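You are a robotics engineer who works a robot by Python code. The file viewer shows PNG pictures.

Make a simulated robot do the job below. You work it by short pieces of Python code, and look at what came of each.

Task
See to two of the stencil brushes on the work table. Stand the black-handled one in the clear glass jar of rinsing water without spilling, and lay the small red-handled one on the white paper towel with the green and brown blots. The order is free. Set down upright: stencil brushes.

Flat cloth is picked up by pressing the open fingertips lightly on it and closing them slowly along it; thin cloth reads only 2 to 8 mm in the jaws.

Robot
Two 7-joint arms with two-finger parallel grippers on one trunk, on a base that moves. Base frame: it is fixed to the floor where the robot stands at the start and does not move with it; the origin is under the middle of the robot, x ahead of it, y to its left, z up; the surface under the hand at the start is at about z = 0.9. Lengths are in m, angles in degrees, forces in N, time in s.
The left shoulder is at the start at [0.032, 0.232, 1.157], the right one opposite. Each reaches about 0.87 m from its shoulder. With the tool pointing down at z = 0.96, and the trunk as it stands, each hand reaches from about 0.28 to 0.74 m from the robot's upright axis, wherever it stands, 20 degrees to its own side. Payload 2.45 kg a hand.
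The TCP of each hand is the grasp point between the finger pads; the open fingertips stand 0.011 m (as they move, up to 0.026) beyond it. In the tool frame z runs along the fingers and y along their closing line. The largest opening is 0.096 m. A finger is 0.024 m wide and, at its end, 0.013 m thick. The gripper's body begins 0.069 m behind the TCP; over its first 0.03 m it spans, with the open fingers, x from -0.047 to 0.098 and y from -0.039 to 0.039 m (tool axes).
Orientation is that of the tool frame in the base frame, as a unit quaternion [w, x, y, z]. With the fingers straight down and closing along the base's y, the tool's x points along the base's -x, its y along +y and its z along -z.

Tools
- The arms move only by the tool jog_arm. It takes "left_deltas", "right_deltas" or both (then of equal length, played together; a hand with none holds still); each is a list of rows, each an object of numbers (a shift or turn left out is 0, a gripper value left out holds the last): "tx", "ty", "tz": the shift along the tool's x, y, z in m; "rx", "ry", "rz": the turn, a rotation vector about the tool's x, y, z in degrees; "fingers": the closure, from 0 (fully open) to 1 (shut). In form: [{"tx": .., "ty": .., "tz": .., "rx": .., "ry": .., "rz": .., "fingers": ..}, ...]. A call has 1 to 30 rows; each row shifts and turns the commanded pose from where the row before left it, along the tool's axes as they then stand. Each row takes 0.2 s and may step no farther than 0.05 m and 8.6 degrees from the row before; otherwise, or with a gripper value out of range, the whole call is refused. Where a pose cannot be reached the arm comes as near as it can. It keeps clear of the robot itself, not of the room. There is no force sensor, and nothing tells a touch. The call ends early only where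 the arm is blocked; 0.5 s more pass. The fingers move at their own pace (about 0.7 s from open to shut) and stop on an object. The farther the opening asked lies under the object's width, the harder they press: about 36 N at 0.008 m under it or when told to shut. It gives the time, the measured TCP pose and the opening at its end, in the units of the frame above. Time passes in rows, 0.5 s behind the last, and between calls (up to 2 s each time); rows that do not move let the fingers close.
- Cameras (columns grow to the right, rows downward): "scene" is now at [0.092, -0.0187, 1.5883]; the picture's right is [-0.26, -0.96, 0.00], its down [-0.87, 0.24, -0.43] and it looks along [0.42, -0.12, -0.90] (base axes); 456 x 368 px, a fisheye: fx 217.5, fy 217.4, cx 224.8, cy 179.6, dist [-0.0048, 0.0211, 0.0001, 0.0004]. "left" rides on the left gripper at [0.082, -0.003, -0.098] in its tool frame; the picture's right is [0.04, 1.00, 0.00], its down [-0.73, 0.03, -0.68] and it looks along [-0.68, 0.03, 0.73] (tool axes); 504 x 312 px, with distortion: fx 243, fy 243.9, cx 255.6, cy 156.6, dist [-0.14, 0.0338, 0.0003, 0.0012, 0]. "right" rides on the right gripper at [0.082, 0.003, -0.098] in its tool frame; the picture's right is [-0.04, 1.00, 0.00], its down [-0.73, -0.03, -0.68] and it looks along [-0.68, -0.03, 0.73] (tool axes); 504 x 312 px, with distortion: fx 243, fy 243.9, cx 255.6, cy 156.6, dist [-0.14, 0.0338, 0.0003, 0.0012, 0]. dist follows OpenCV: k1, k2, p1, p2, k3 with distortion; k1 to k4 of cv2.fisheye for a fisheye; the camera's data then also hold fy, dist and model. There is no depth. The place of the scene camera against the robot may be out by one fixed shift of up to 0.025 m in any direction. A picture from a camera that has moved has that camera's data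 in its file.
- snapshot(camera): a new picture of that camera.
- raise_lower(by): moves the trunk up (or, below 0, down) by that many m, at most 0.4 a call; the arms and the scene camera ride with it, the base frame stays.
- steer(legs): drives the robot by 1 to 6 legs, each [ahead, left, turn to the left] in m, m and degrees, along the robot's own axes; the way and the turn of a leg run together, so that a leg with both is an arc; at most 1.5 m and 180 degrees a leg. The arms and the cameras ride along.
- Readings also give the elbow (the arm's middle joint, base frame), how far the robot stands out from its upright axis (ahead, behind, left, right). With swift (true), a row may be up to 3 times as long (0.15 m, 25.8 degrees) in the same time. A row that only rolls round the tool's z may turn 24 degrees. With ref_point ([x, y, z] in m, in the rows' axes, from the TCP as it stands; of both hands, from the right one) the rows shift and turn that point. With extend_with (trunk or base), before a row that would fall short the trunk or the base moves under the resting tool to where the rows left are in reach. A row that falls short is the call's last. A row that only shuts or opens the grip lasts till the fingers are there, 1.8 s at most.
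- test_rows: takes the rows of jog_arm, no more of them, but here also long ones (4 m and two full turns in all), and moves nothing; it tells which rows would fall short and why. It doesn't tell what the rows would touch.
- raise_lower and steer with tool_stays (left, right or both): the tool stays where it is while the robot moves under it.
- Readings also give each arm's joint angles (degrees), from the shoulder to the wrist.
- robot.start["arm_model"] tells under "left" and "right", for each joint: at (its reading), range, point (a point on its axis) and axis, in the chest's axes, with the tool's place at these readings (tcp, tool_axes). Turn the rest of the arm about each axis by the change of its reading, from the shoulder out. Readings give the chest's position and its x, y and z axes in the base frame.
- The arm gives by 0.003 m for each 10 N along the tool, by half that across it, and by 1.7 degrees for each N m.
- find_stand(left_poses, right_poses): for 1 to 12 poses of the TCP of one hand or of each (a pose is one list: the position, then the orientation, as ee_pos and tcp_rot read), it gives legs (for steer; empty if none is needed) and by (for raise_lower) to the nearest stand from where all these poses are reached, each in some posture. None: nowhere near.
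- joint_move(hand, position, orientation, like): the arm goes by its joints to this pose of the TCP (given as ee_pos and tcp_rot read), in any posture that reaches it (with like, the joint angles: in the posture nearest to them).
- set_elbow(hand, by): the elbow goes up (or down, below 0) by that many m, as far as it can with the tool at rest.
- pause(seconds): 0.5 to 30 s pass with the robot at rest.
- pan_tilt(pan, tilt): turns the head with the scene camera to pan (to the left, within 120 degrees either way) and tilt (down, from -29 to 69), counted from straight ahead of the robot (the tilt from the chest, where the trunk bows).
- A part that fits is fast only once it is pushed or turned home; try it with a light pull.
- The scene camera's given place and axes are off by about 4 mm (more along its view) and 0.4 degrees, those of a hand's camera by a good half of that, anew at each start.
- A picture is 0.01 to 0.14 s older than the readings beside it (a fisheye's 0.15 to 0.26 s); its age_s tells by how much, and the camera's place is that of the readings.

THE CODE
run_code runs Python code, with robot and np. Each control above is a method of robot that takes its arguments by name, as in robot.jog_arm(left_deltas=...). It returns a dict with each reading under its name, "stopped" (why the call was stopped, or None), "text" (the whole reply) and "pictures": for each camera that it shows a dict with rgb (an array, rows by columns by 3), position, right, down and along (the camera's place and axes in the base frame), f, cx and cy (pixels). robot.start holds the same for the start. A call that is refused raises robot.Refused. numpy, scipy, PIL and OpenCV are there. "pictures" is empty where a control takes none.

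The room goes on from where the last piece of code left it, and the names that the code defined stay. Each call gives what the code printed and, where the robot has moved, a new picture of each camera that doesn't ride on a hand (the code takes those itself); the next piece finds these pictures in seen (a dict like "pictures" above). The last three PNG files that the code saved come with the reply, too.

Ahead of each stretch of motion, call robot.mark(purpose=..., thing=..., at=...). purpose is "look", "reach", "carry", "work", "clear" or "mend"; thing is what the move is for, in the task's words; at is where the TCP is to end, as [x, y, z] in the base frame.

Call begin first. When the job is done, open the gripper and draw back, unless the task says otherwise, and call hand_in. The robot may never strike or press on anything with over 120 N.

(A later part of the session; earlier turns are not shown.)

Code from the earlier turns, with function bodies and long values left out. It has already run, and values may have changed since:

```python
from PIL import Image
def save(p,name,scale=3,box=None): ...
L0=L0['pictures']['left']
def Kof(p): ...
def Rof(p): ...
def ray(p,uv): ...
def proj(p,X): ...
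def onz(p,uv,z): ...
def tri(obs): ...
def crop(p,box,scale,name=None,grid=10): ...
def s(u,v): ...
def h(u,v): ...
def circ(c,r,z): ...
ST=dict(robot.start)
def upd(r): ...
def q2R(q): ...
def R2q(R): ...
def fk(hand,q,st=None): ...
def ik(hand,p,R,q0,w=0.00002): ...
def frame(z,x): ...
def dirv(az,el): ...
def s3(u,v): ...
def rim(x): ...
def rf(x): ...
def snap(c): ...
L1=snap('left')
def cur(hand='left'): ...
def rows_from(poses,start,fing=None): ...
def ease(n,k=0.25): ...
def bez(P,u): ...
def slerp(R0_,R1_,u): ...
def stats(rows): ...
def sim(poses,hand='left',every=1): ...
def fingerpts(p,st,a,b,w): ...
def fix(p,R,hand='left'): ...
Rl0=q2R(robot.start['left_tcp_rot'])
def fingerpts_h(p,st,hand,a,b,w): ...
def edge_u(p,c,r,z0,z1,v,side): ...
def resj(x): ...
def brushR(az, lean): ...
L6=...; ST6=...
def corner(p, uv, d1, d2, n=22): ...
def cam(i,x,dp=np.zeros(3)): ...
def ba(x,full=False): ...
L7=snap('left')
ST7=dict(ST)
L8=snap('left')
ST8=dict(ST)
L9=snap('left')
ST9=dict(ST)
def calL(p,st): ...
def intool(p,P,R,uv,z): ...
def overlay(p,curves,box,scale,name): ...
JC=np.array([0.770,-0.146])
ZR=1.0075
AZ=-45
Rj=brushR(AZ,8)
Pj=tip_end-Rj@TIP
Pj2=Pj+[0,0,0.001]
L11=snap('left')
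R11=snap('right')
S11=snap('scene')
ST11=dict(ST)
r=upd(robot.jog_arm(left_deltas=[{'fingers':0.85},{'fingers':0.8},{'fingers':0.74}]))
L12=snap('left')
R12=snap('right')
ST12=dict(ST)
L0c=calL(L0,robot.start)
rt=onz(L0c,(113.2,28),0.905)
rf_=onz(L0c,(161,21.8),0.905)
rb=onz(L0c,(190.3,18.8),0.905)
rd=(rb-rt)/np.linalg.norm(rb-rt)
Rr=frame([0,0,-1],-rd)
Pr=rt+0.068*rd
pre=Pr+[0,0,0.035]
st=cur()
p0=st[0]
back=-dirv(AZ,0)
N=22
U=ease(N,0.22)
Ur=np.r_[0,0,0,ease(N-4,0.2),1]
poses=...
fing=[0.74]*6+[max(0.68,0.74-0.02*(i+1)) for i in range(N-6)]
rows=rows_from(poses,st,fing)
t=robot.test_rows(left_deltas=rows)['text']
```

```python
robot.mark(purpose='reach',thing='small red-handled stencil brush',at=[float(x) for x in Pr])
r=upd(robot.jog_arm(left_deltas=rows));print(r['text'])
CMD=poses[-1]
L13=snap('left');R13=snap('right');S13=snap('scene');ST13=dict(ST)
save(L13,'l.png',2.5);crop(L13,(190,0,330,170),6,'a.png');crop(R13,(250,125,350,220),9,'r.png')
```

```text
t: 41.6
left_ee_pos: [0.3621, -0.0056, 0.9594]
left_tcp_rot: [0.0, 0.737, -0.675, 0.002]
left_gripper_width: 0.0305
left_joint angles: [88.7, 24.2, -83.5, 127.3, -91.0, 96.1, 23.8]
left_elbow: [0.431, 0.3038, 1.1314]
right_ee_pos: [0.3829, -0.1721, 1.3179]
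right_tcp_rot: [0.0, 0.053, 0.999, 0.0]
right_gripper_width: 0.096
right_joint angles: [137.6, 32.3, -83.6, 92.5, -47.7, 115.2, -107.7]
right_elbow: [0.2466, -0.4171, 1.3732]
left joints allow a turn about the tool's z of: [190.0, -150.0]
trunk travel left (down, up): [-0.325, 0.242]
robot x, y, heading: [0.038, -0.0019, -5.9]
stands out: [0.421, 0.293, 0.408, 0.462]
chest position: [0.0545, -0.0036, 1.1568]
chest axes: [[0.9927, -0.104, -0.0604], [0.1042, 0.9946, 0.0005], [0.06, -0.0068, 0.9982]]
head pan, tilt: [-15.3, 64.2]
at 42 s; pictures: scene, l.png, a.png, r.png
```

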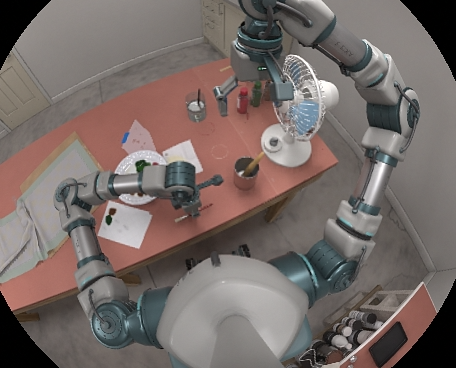

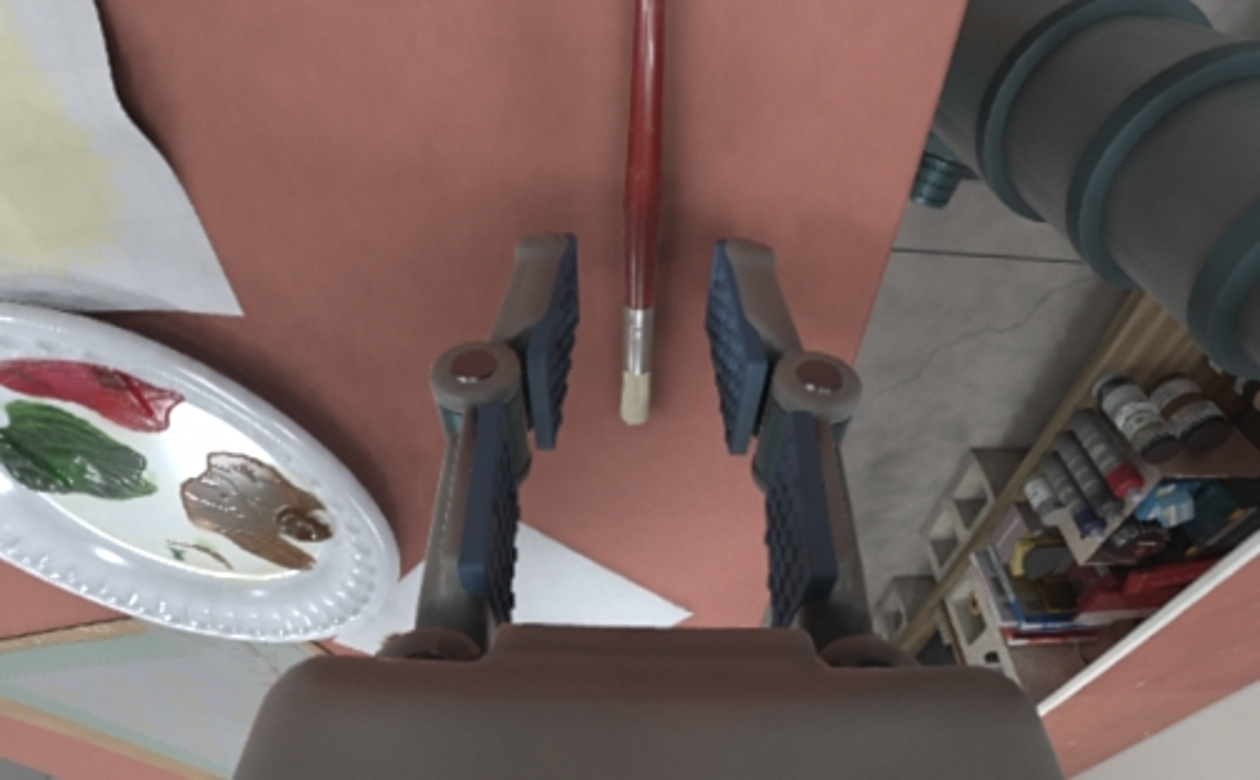

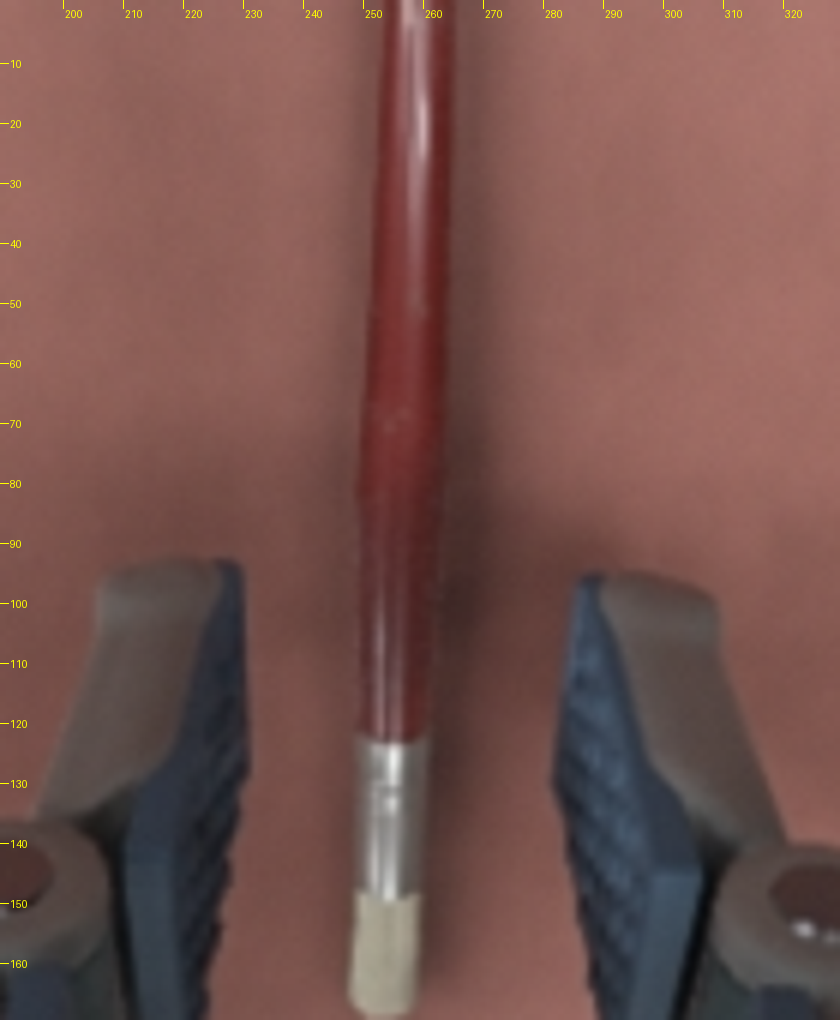

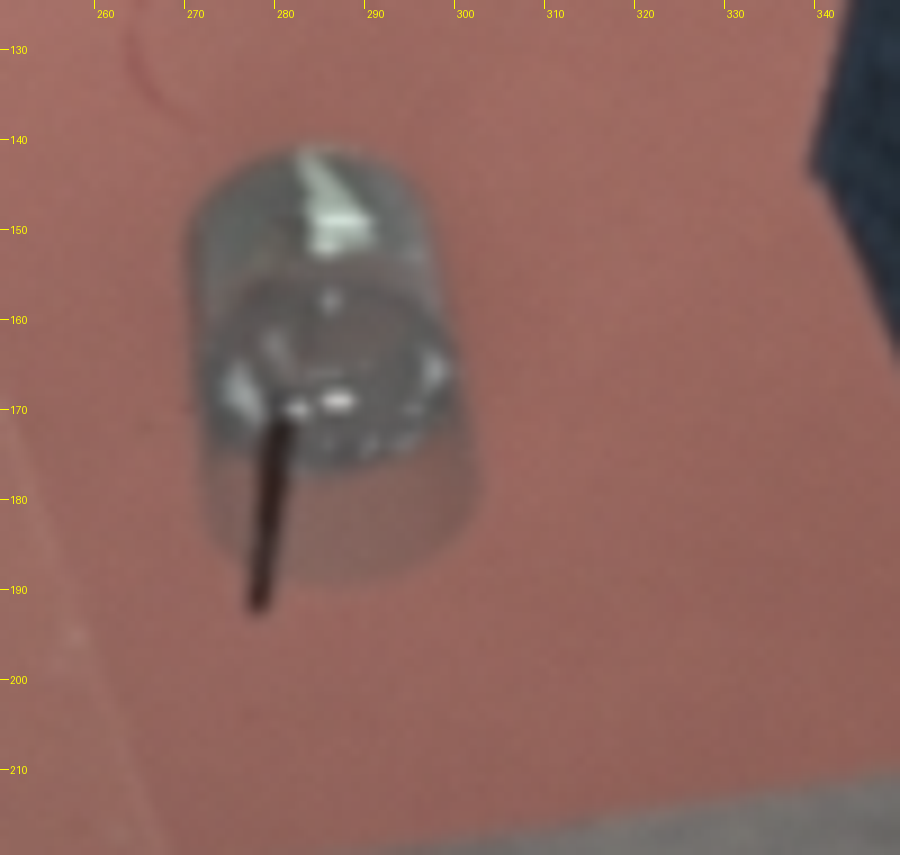

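```python
Pc=Rl0.T@(L0['position']-np.array(robot.start['left_ee_pos']));Rc=Rl0.T@Rof(L0)
def toolof(p):
    R=Rof(p)@Rc.T;return p['position']-R@Pc,R
for p,s_ in((L6,ST6),(L7,ST7),(L8,ST8),(L9,ST9),(L11,ST11),(L12,ST12),(L13,ST13)): print(toolof(p)[0],s_['left_ee_pos'])
L13b=snap('left');print(toolof(L13b)[0],CMD[0])
def calL2(p):
    R=toolof(p)[1];return calL(p,{'left_tcp_rot':R2q(R)})
L13c=calL2(L13)
print('ferr',tri([(L13c,(255,121)),(L0c,(161,21.8))]),'tip',tri([(L13c,(253.2,165.5)),(L0c,(190,18.8))]))
for uv in[(259.7,0),(255.7,80),(255,121),(253.2,165.5)]: print(onz(L13c,uv,0.905))
print('width',np.linalg.norm(onz(L13c,(248.8,80),.905)-onz(L13c,(262.8,80),.905)))
L1c=calL2(L1)
TW=np.array([onz(L0c,h(894,130),0.9),onz(L0c,h(771,263),0.9),onz(L0c,h(582,119),0.9),onz(L13c,h(693,614),0.9)]);print(TW,TW.mean(0))
print('blots',onz(L0c,h(806,178),0.9),onz(L0c,h(772,210),0.9))
```

```text
[ 0.548  -0.0401  0.9618] [0.5498, -0.04, 0.9618]
[ 0.5516 -0.0381  0.9288] [0.5525, -0.0385, 0.9278]
[ 0.5494 -0.0358  0.9306] [0.5521, -0.0368, 0.9301]
[ 0.5487 -0.0362  0.9524] [0.5515, -0.038, 0.9539]
[ 0.7723 -0.1504  1.0249] [0.7727, -0.1488, 1.0246]
[ 0.7711 -0.1516  1.0265] [0.7723, -0.1482, 1.0263]
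[ 0.3617 -0.0064  0.9598] [0.3621, -0.0056, 0.9594]
[ 0.3617 -0.0064  0.9598] [ 0.362  -0.0041  0.9625]
ferr (array([0.3602, 0.0181, 0.9062]), [array([ 0.8, -0.2]), array([0.1, 0.4])]) tip (array([0.356 , 0.0679, 0.9028]), [array([ 0.1, -0. ]), array([0., 0.])])
[ 0.3685 -0.0619  0.905 ]
[ 0.3644 -0.0136  0.905 ]
[0.3607 0.0191 0.905 ]
[0.3563 0.0657 0.905 ]
width 0.009337171797996136
[[0.3989 0.367  0.9   ]
 [0.5168 0.2946 0.9   ]
 [0.4041 0.1386 0.9   ]
 [0.306  0.2165 0.9   ]] [0.4065 0.2542 0.9   ]
blots [0.4409 0.3087 0.9   ] [0.469  0.2871 0.9   ]
at 42 s; pictures: none, as the robot has not moved
```

```python
st=(np.array([0.3618,-0.006,0.9605]),CMD[1])
Pr=np.array([0.3631,-0.004,0.9258])
U=ease(5,0.35)
poses=[(bez([st[0],Pr+[0,0,0.018],Pr],u),Rr) for u in U]+[(Pr,Rr)]*4
rows=rows_from(poses,st,[0.68+0.1*u for u in U]+[None,0.86,0.95,None]);print(stats(rows))
robot.mark(purpose='reach',thing='small red-handled stencil brush',at=[float(x) for x in Pr])
r=upd(robot.jog_arm(left_deltas=rows));print(r['text'])
CMD=poses[-1]
L14=snap('left');ST14=dict(ST);print(toolof(L14)[0])
save(L14,'l.png',2.5);crop(L14,(190,20,330,210),5,'a.png')
```

```text
(np.float64(0.009141425604007304), np.float64(5.394947353467785e-14))
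t: 43.9
left_ee_pos: [0.3625, -0.0018, 0.9259]
left_tcp_rot: [-0.001, 0.737, -0.675, 0.002]
left_gripper_width: 0.0102
left_joint angles: [85.4, 24.8, -86.8, 127.4, -96.1, 94.2, 23.1]
left_elbow: [0.4276, 0.309, 1.1164]
right_ee_pos: [0.3827, -0.1723, 1.3179]
right_tcp_rot: [0.0, 0.053, 0.999, 0.001]
right_gripper_width: 0.096
right_joint angles: [137.6, 32.3, -83.6, 92.4, -47.7, 115.2, -107.7]
right_elbow: [0.2466, -0.4171, 1.3732]
left joints allow a turn about the tool's z of: [190.0, -150.0]
trunk travel left (down, up): [-0.325, 0.242]
robot x, y, heading: [0.038, -0.0019, -5.9]
stands out: [0.42, 0.293, 0.409, 0.462]
chest position: [0.0541, -0.0037, 1.1568]
chest axes: [[0.9928, -0.1039, -0.06], [0.1042, 0.9946, 0.0007], [0.0596, -0.0069, 0.9982]]
head pan, tilt: [-15.3, 64.2]
[ 0.3611 -0.0033  0.9257]
at 44 s; pictures: scene, l.png, a.png
```

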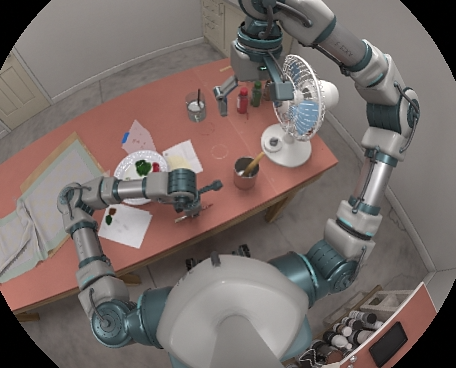

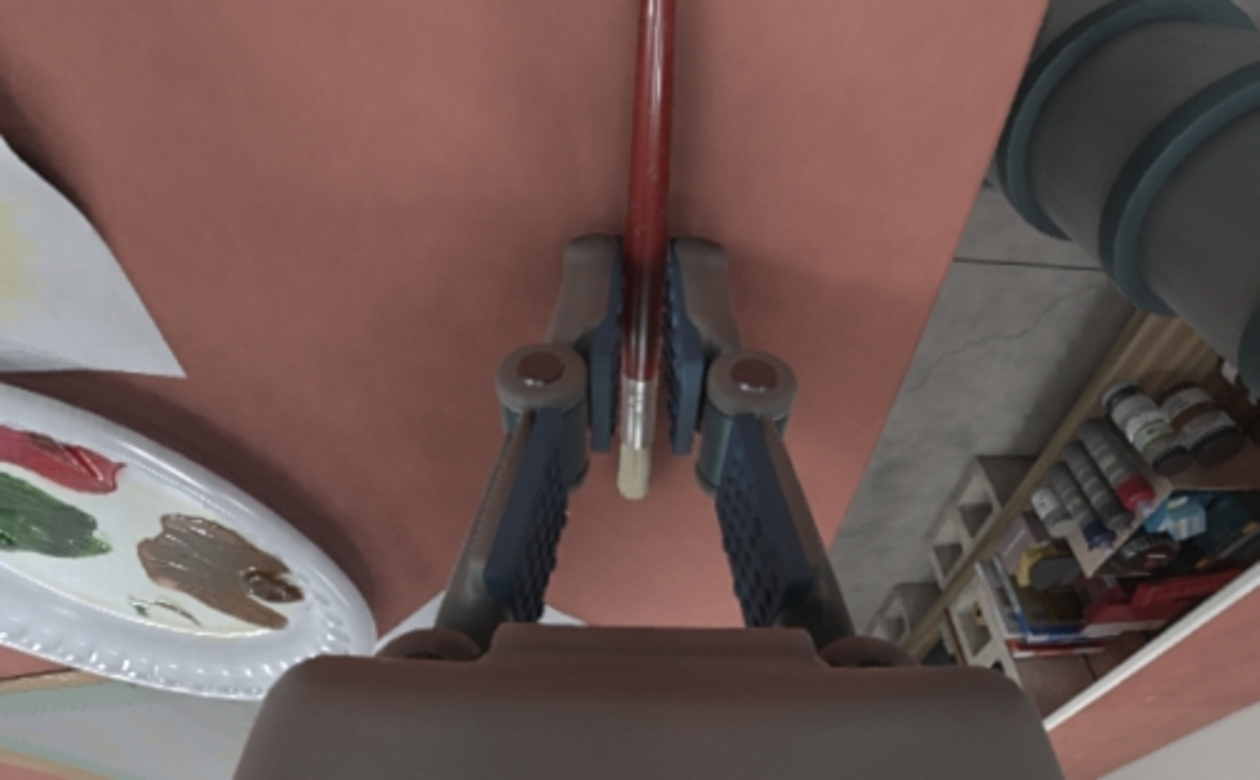

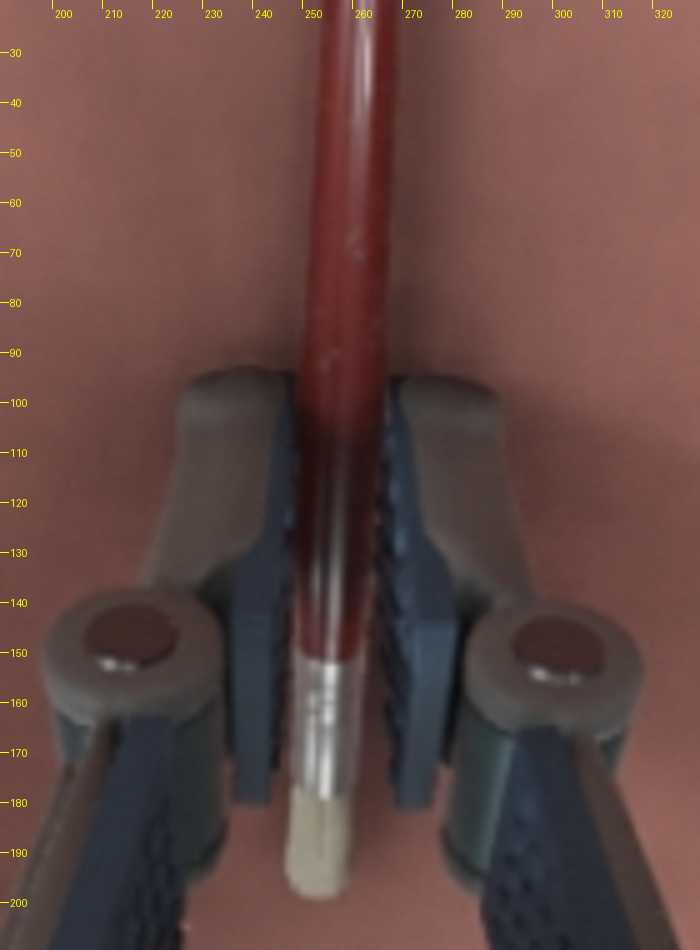

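```python
rd2=dirv(78,0);Rt=frame([0,0,-1],-rd2)
Pt=np.array([0.400,0.253,0.931])
p0=CMD[0];N=15
U=ease(N,0.3);Ur=np.r_[0,0,ease(N-4,0.25),1,1]
poses=[(bez([p0,p0+[0,0,0.075],Pt+[0,0,0.075],Pt],u),slerp(CMD[1],Rt,w)) for u,w in zip(U,Ur)]
rows=rows_from(poses,CMD);print(stats(rows));sim(poses,every=2)
t=robot.test_rows(left_deltas=rows)['text'];print(t)
if t.startswith('every row'):
    robot.mark(purpose='carry',thing='small red-handled stencil brush',at=[float(x) for x in Pt])
    r=upd(robot.jog_arm(left_deltas=rows));print(r['text'])
    CMD=poses[-1]
    L15=snap('left');ST15=dict(ST);print(toolof(L15)[0])
    save(L15,'l.png',2.5);crop(L15,(190,20,330,210),5,'a.png')
```

```text
(np.float64(0.03305601482419573), np.float64(1.8871626594074378))
0 [ 0.363 -0.004  0.931] [ 86.  25. -86. 126. -95.  94.  22.] 0.0 elb [0.43 0.31 1.12] wr [ 0.36 -0.    1.14]
2 [0.365 0.007 0.95 ] [ 87.  27. -84. 127. -92.  95.  21.] 0.0 elb [0.42 0.32 1.13] wr [0.36 0.01 1.16]
4 [0.37  0.047 0.973] [ 89.  34. -81. 131. -88.  97.  14.] 0.0 elb [0.41 0.36 1.14] wr [0.37 0.05 1.18]
6 [0.379 0.108 0.984] [ 90.  46. -79. 135. -86.  98.   2.] 0.0 elb [0.38 0.42 1.15] wr [0.38 0.11 1.19]
8 [0.388 0.173 0.982] [ 88.  59. -78. 137. -86.  97. -12.] 0.0 elb [0.32 0.48 1.15] wr [0.39 0.17 1.19]
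10 [0.396 0.226 0.967] [ 86.  69. -78. 136. -88.  95. -27.] 0.0 elb [0.27 0.52 1.14] wr [0.4  0.23 1.17]
12 [0.4   0.25  0.944] [ 83.  74. -80. 136. -92.  92. -34.] 0.0 elb [0.25 0.53 1.14] wr [0.4  0.25 1.15]
14 [0.4   0.253 0.931] [ 82.  74. -81. 135. -94.  90. -35.] 0.0 elb [0.25 0.53 1.14] wr [0.4  0.25 1.14]
every row is in reach
t: 47.8
left_ee_pos: [0.3996, 0.2542, 0.9297]
left_tcp_rot: [0.002, -0.631, 0.776, -0.001]
left_gripper_width: 0.0102
left_joint angles: [80.7, 74.5, -79.9, 136.5, -94.1, 90.9, -34.1]
left_elbow: [0.2458, 0.5347, 1.1359]
right_ee_pos: [0.3841, -0.17, 1.3186]
right_tcp_rot: [0.0, 0.053, 0.999, 0.0]
right_gripper_width: 0.096
right_joint angles: [137.7, 32.3, -83.5, 92.2, -47.7, 115.3, -107.9]
right_elbow: [0.2456, -0.4168, 1.3747]
left joints allow a turn about the tool's z of: [130.0, -200.0]
trunk travel left (down, up): [-0.325, 0.242]
robot x, y, heading: [0.038, -0.0019, -5.9]
stands out: [0.407, 0.293, 0.625, 0.459]
chest position: [0.0558, -0.0014, 1.1571]
chest axes: [[0.9927, -0.104, -0.0605], [0.1041, 0.9946, -0.0012], [0.0603, -0.0051, 0.9982]]
head pan, tilt: [-15.3, 64.2]
[0.3989 0.2536 0.9291]
at 48 s; pictures: scene, l.png, a.png
```

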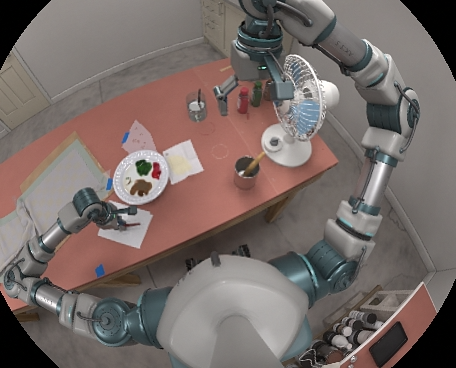

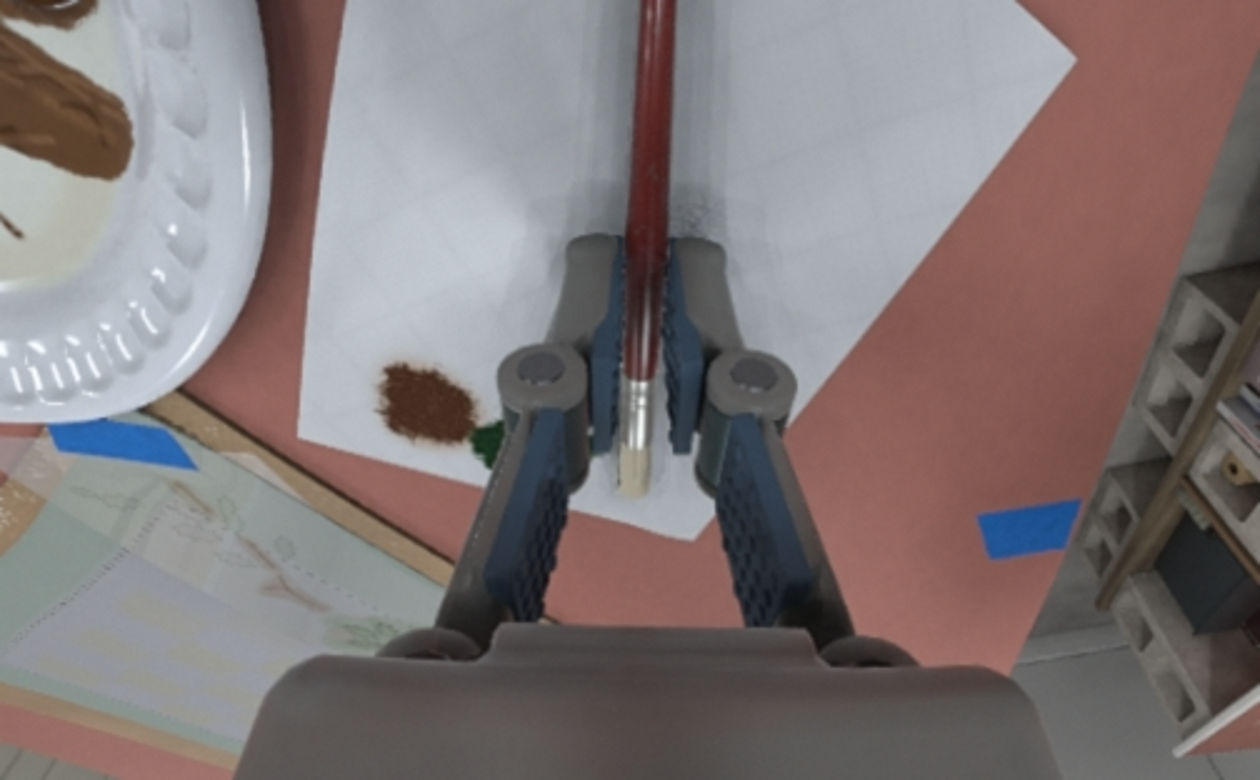

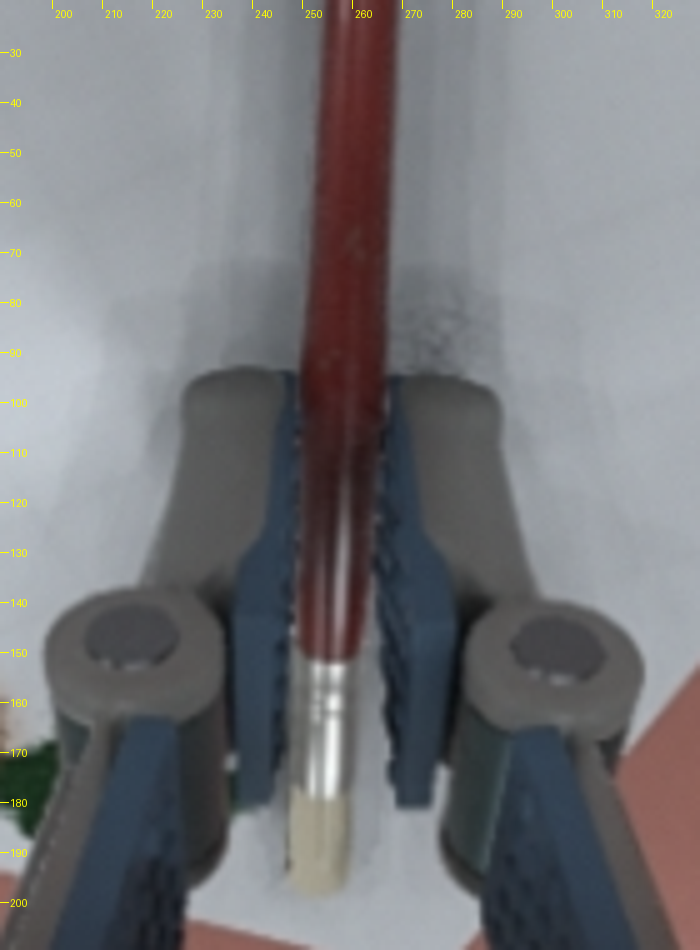

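```python
Pup=Pt+[0.0,0.0,0.15]
U=ease(9,0.35)
poses=[(Pt,Rt)]*3+[(Pt+(Pup-Pt)*u,Rt) for u in U]
rows=rows_from(poses,CMD,[0.85,0.79,None,None,0.75,0.6,0.4,0.2,0.0,None,None,None]);print(stats(rows))
robot.mark(purpose='clear',thing='small red-handled stencil brush',at=[float(x) for x in Pup])
r=upd(robot.jog_arm(left_deltas=rows));print(r['text'])
CMD=poses[-1]
L16=snap('left');R16=snap('right');S16=snap('scene')
save(L16,'l.png',2.5);save(R16,'r.png',2.5);crop(S16,(70,70,290,270),5,'a.png',grid=20)
```

```text
(np.float64(0.022198731501057112), np.float64(6.612745015614202e-16))
t: 51.1
left_ee_pos: [0.4001, 0.2551, 1.081]
left_tcp_rot: [0.002, -0.628, 0.778, -0.003]
left_gripper_width: 0.0954
left_joint angles: [98.3, 70.7, -68.3, 131.3, -71.1, 108.1, -32.3]
left_elbow: [0.2644, 0.5222, 1.181]
right_ee_pos: [0.3841, -0.1699, 1.3186]
right_tcp_rot: [0.0, 0.053, 0.999, 0.0]
right_gripper_width: 0.096
right_joint angles: [137.7, 32.3, -83.5, 92.3, -47.7, 115.3, -107.8]
right_elbow: [0.2456, -0.4168, 1.3747]
left joints allow a turn about the tool's z of: [140.0, -200.0]
trunk travel left (down, up): [-0.325, 0.242]
robot x, y, heading: [0.038, -0.0019, -5.9]
stands out: [0.407, 0.293, 0.62, 0.459]
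chest position: [0.0558, -0.0015, 1.1575]
chest axes: [[0.9927, -0.104, -0.0603], [0.1041, 0.9946, -0.0012], [0.0601, -0.0051, 0.9982]]
head pan, tilt: [-15.3, 64.2]
at 51 s; pictures: scene, l.png, r.png, a.png
```

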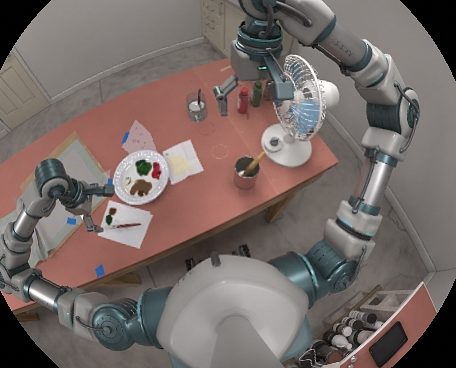

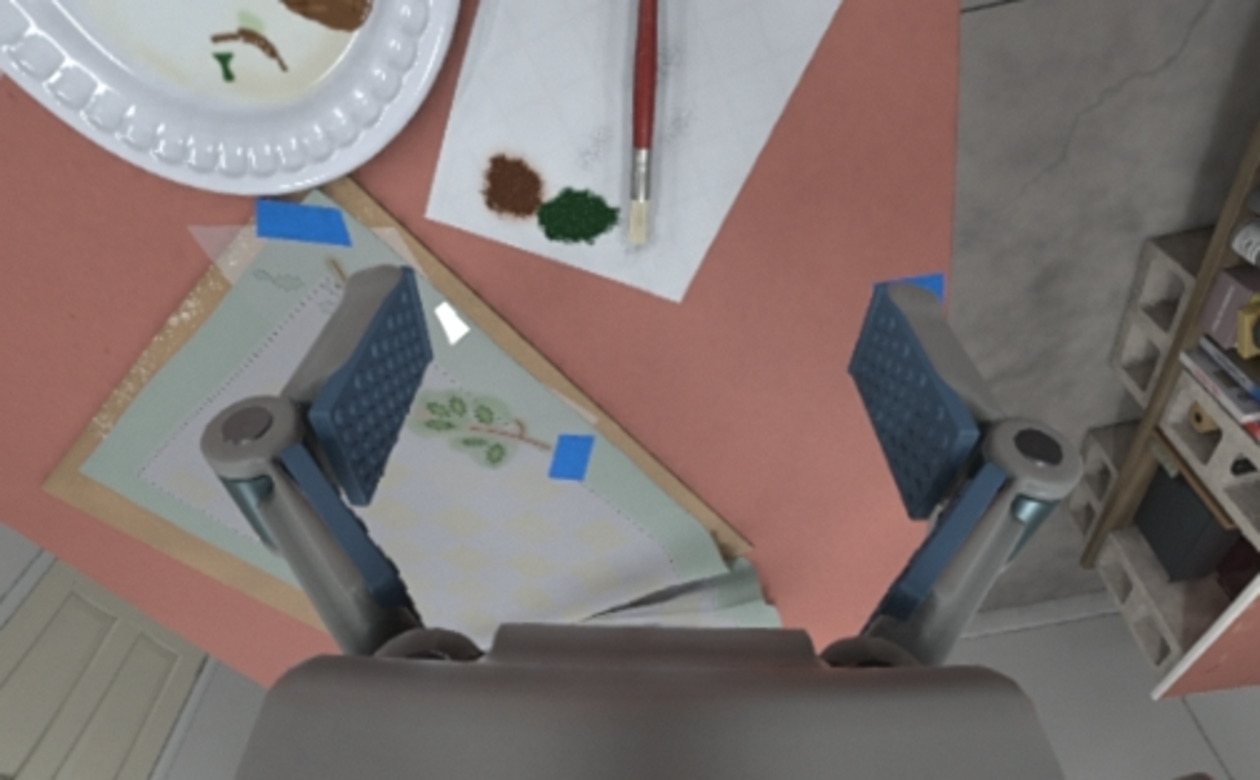

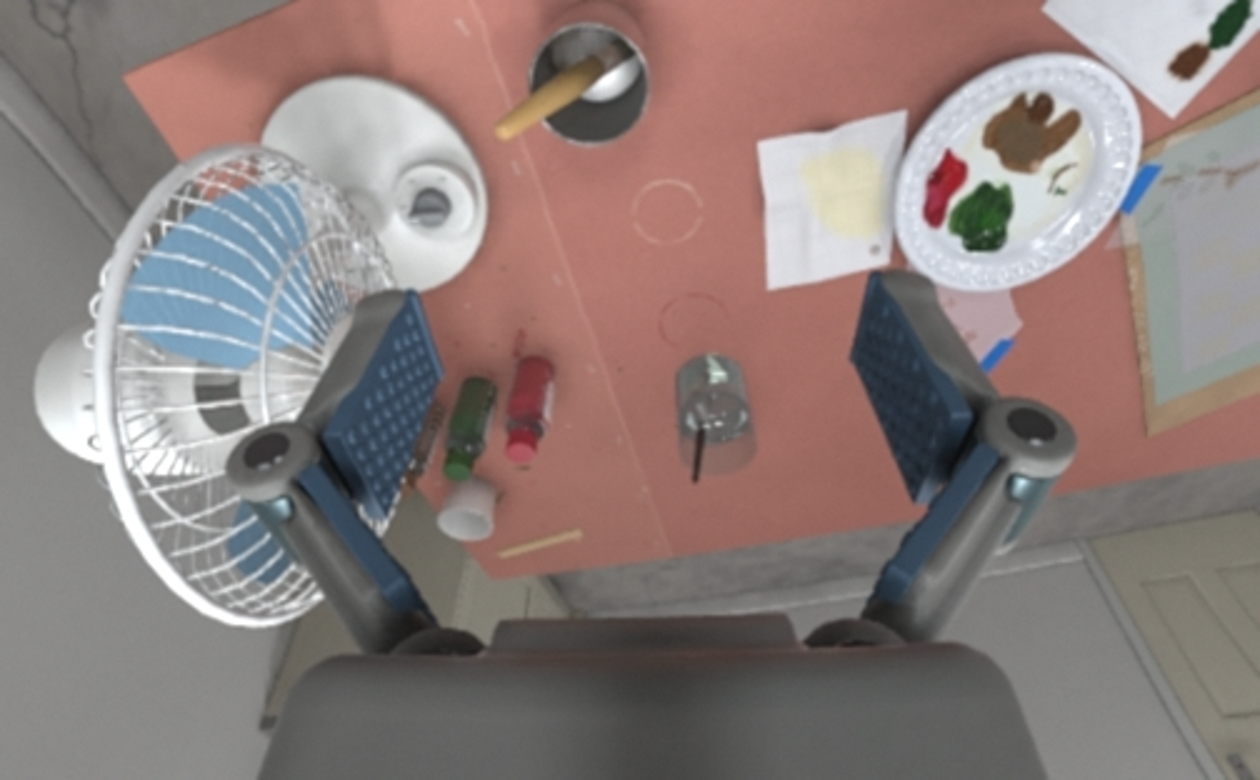

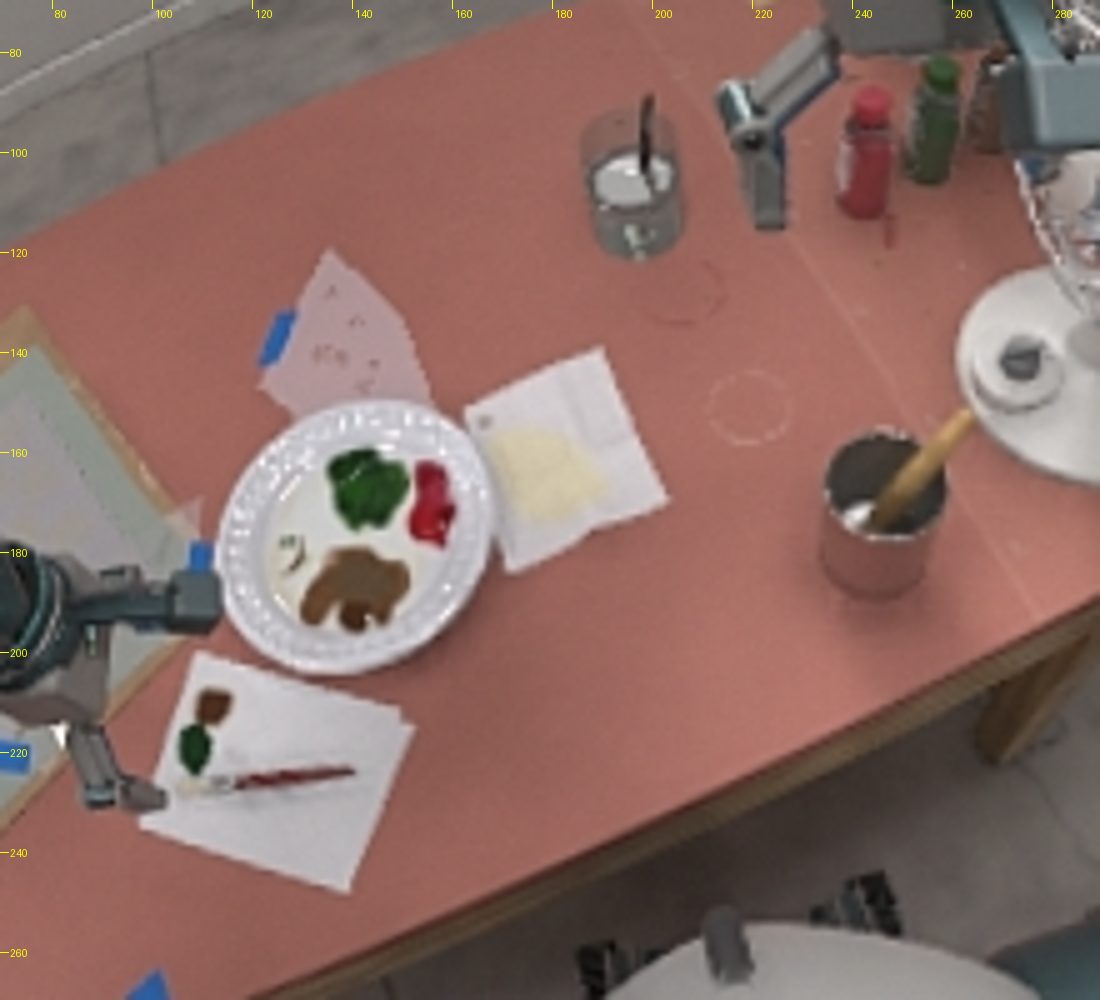

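```python
L17=snap('left');R17=snap('right')
im=Image.new('RGB',(1200,960))
im.paste(crop(L16,(200,0,320,120),5),(0,0));im.paste(crop(L17,(200,0,320,120),5),(600,0))
im.paste(crop(R13,(236,135,336,195),6),(0,600));im.paste(crop(R17,(236,135,336,195),6),(600,600));im.save('a.png')
```

```text
at 51 s; pictures: a.png
```

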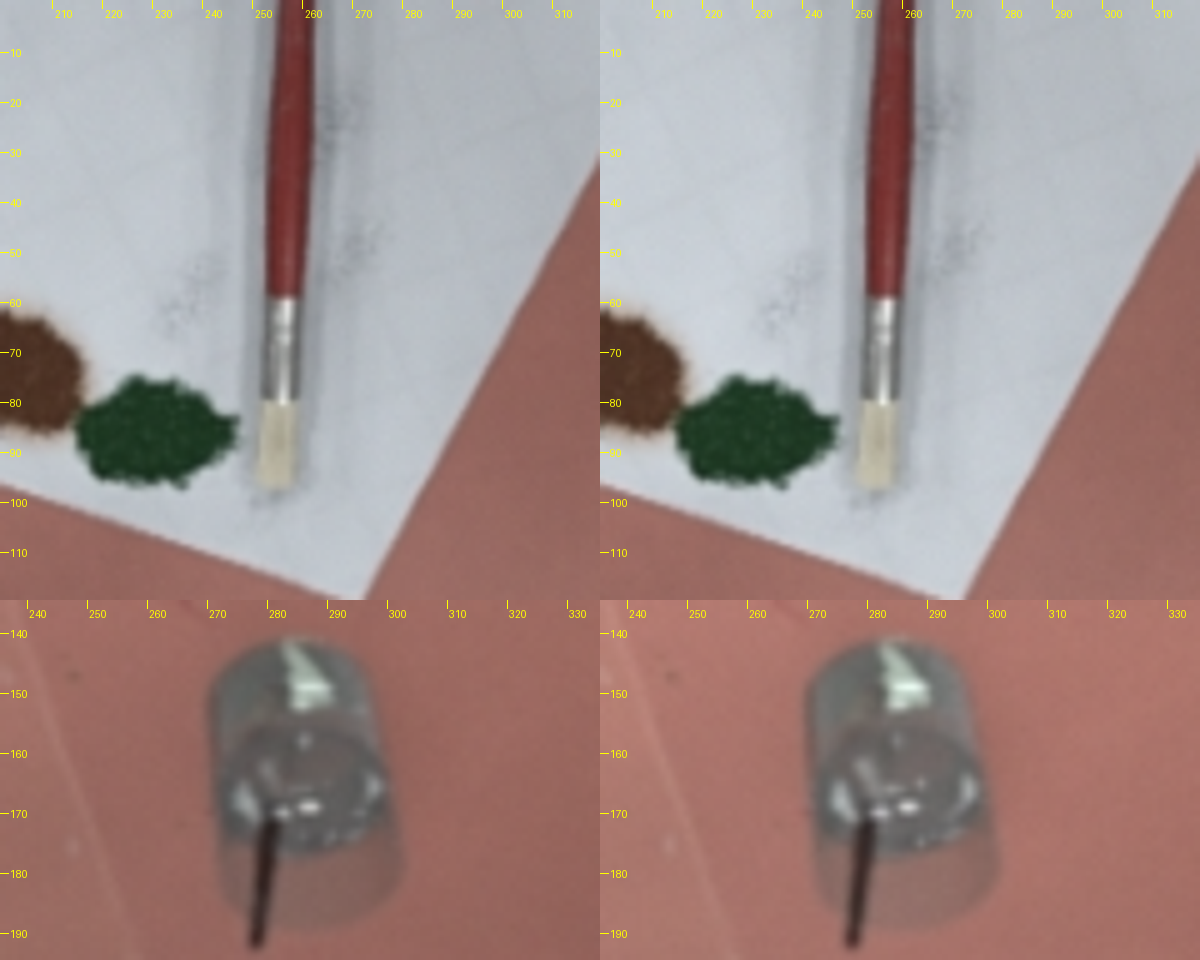

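Request:
hand_in()

```text
Handed in.
```

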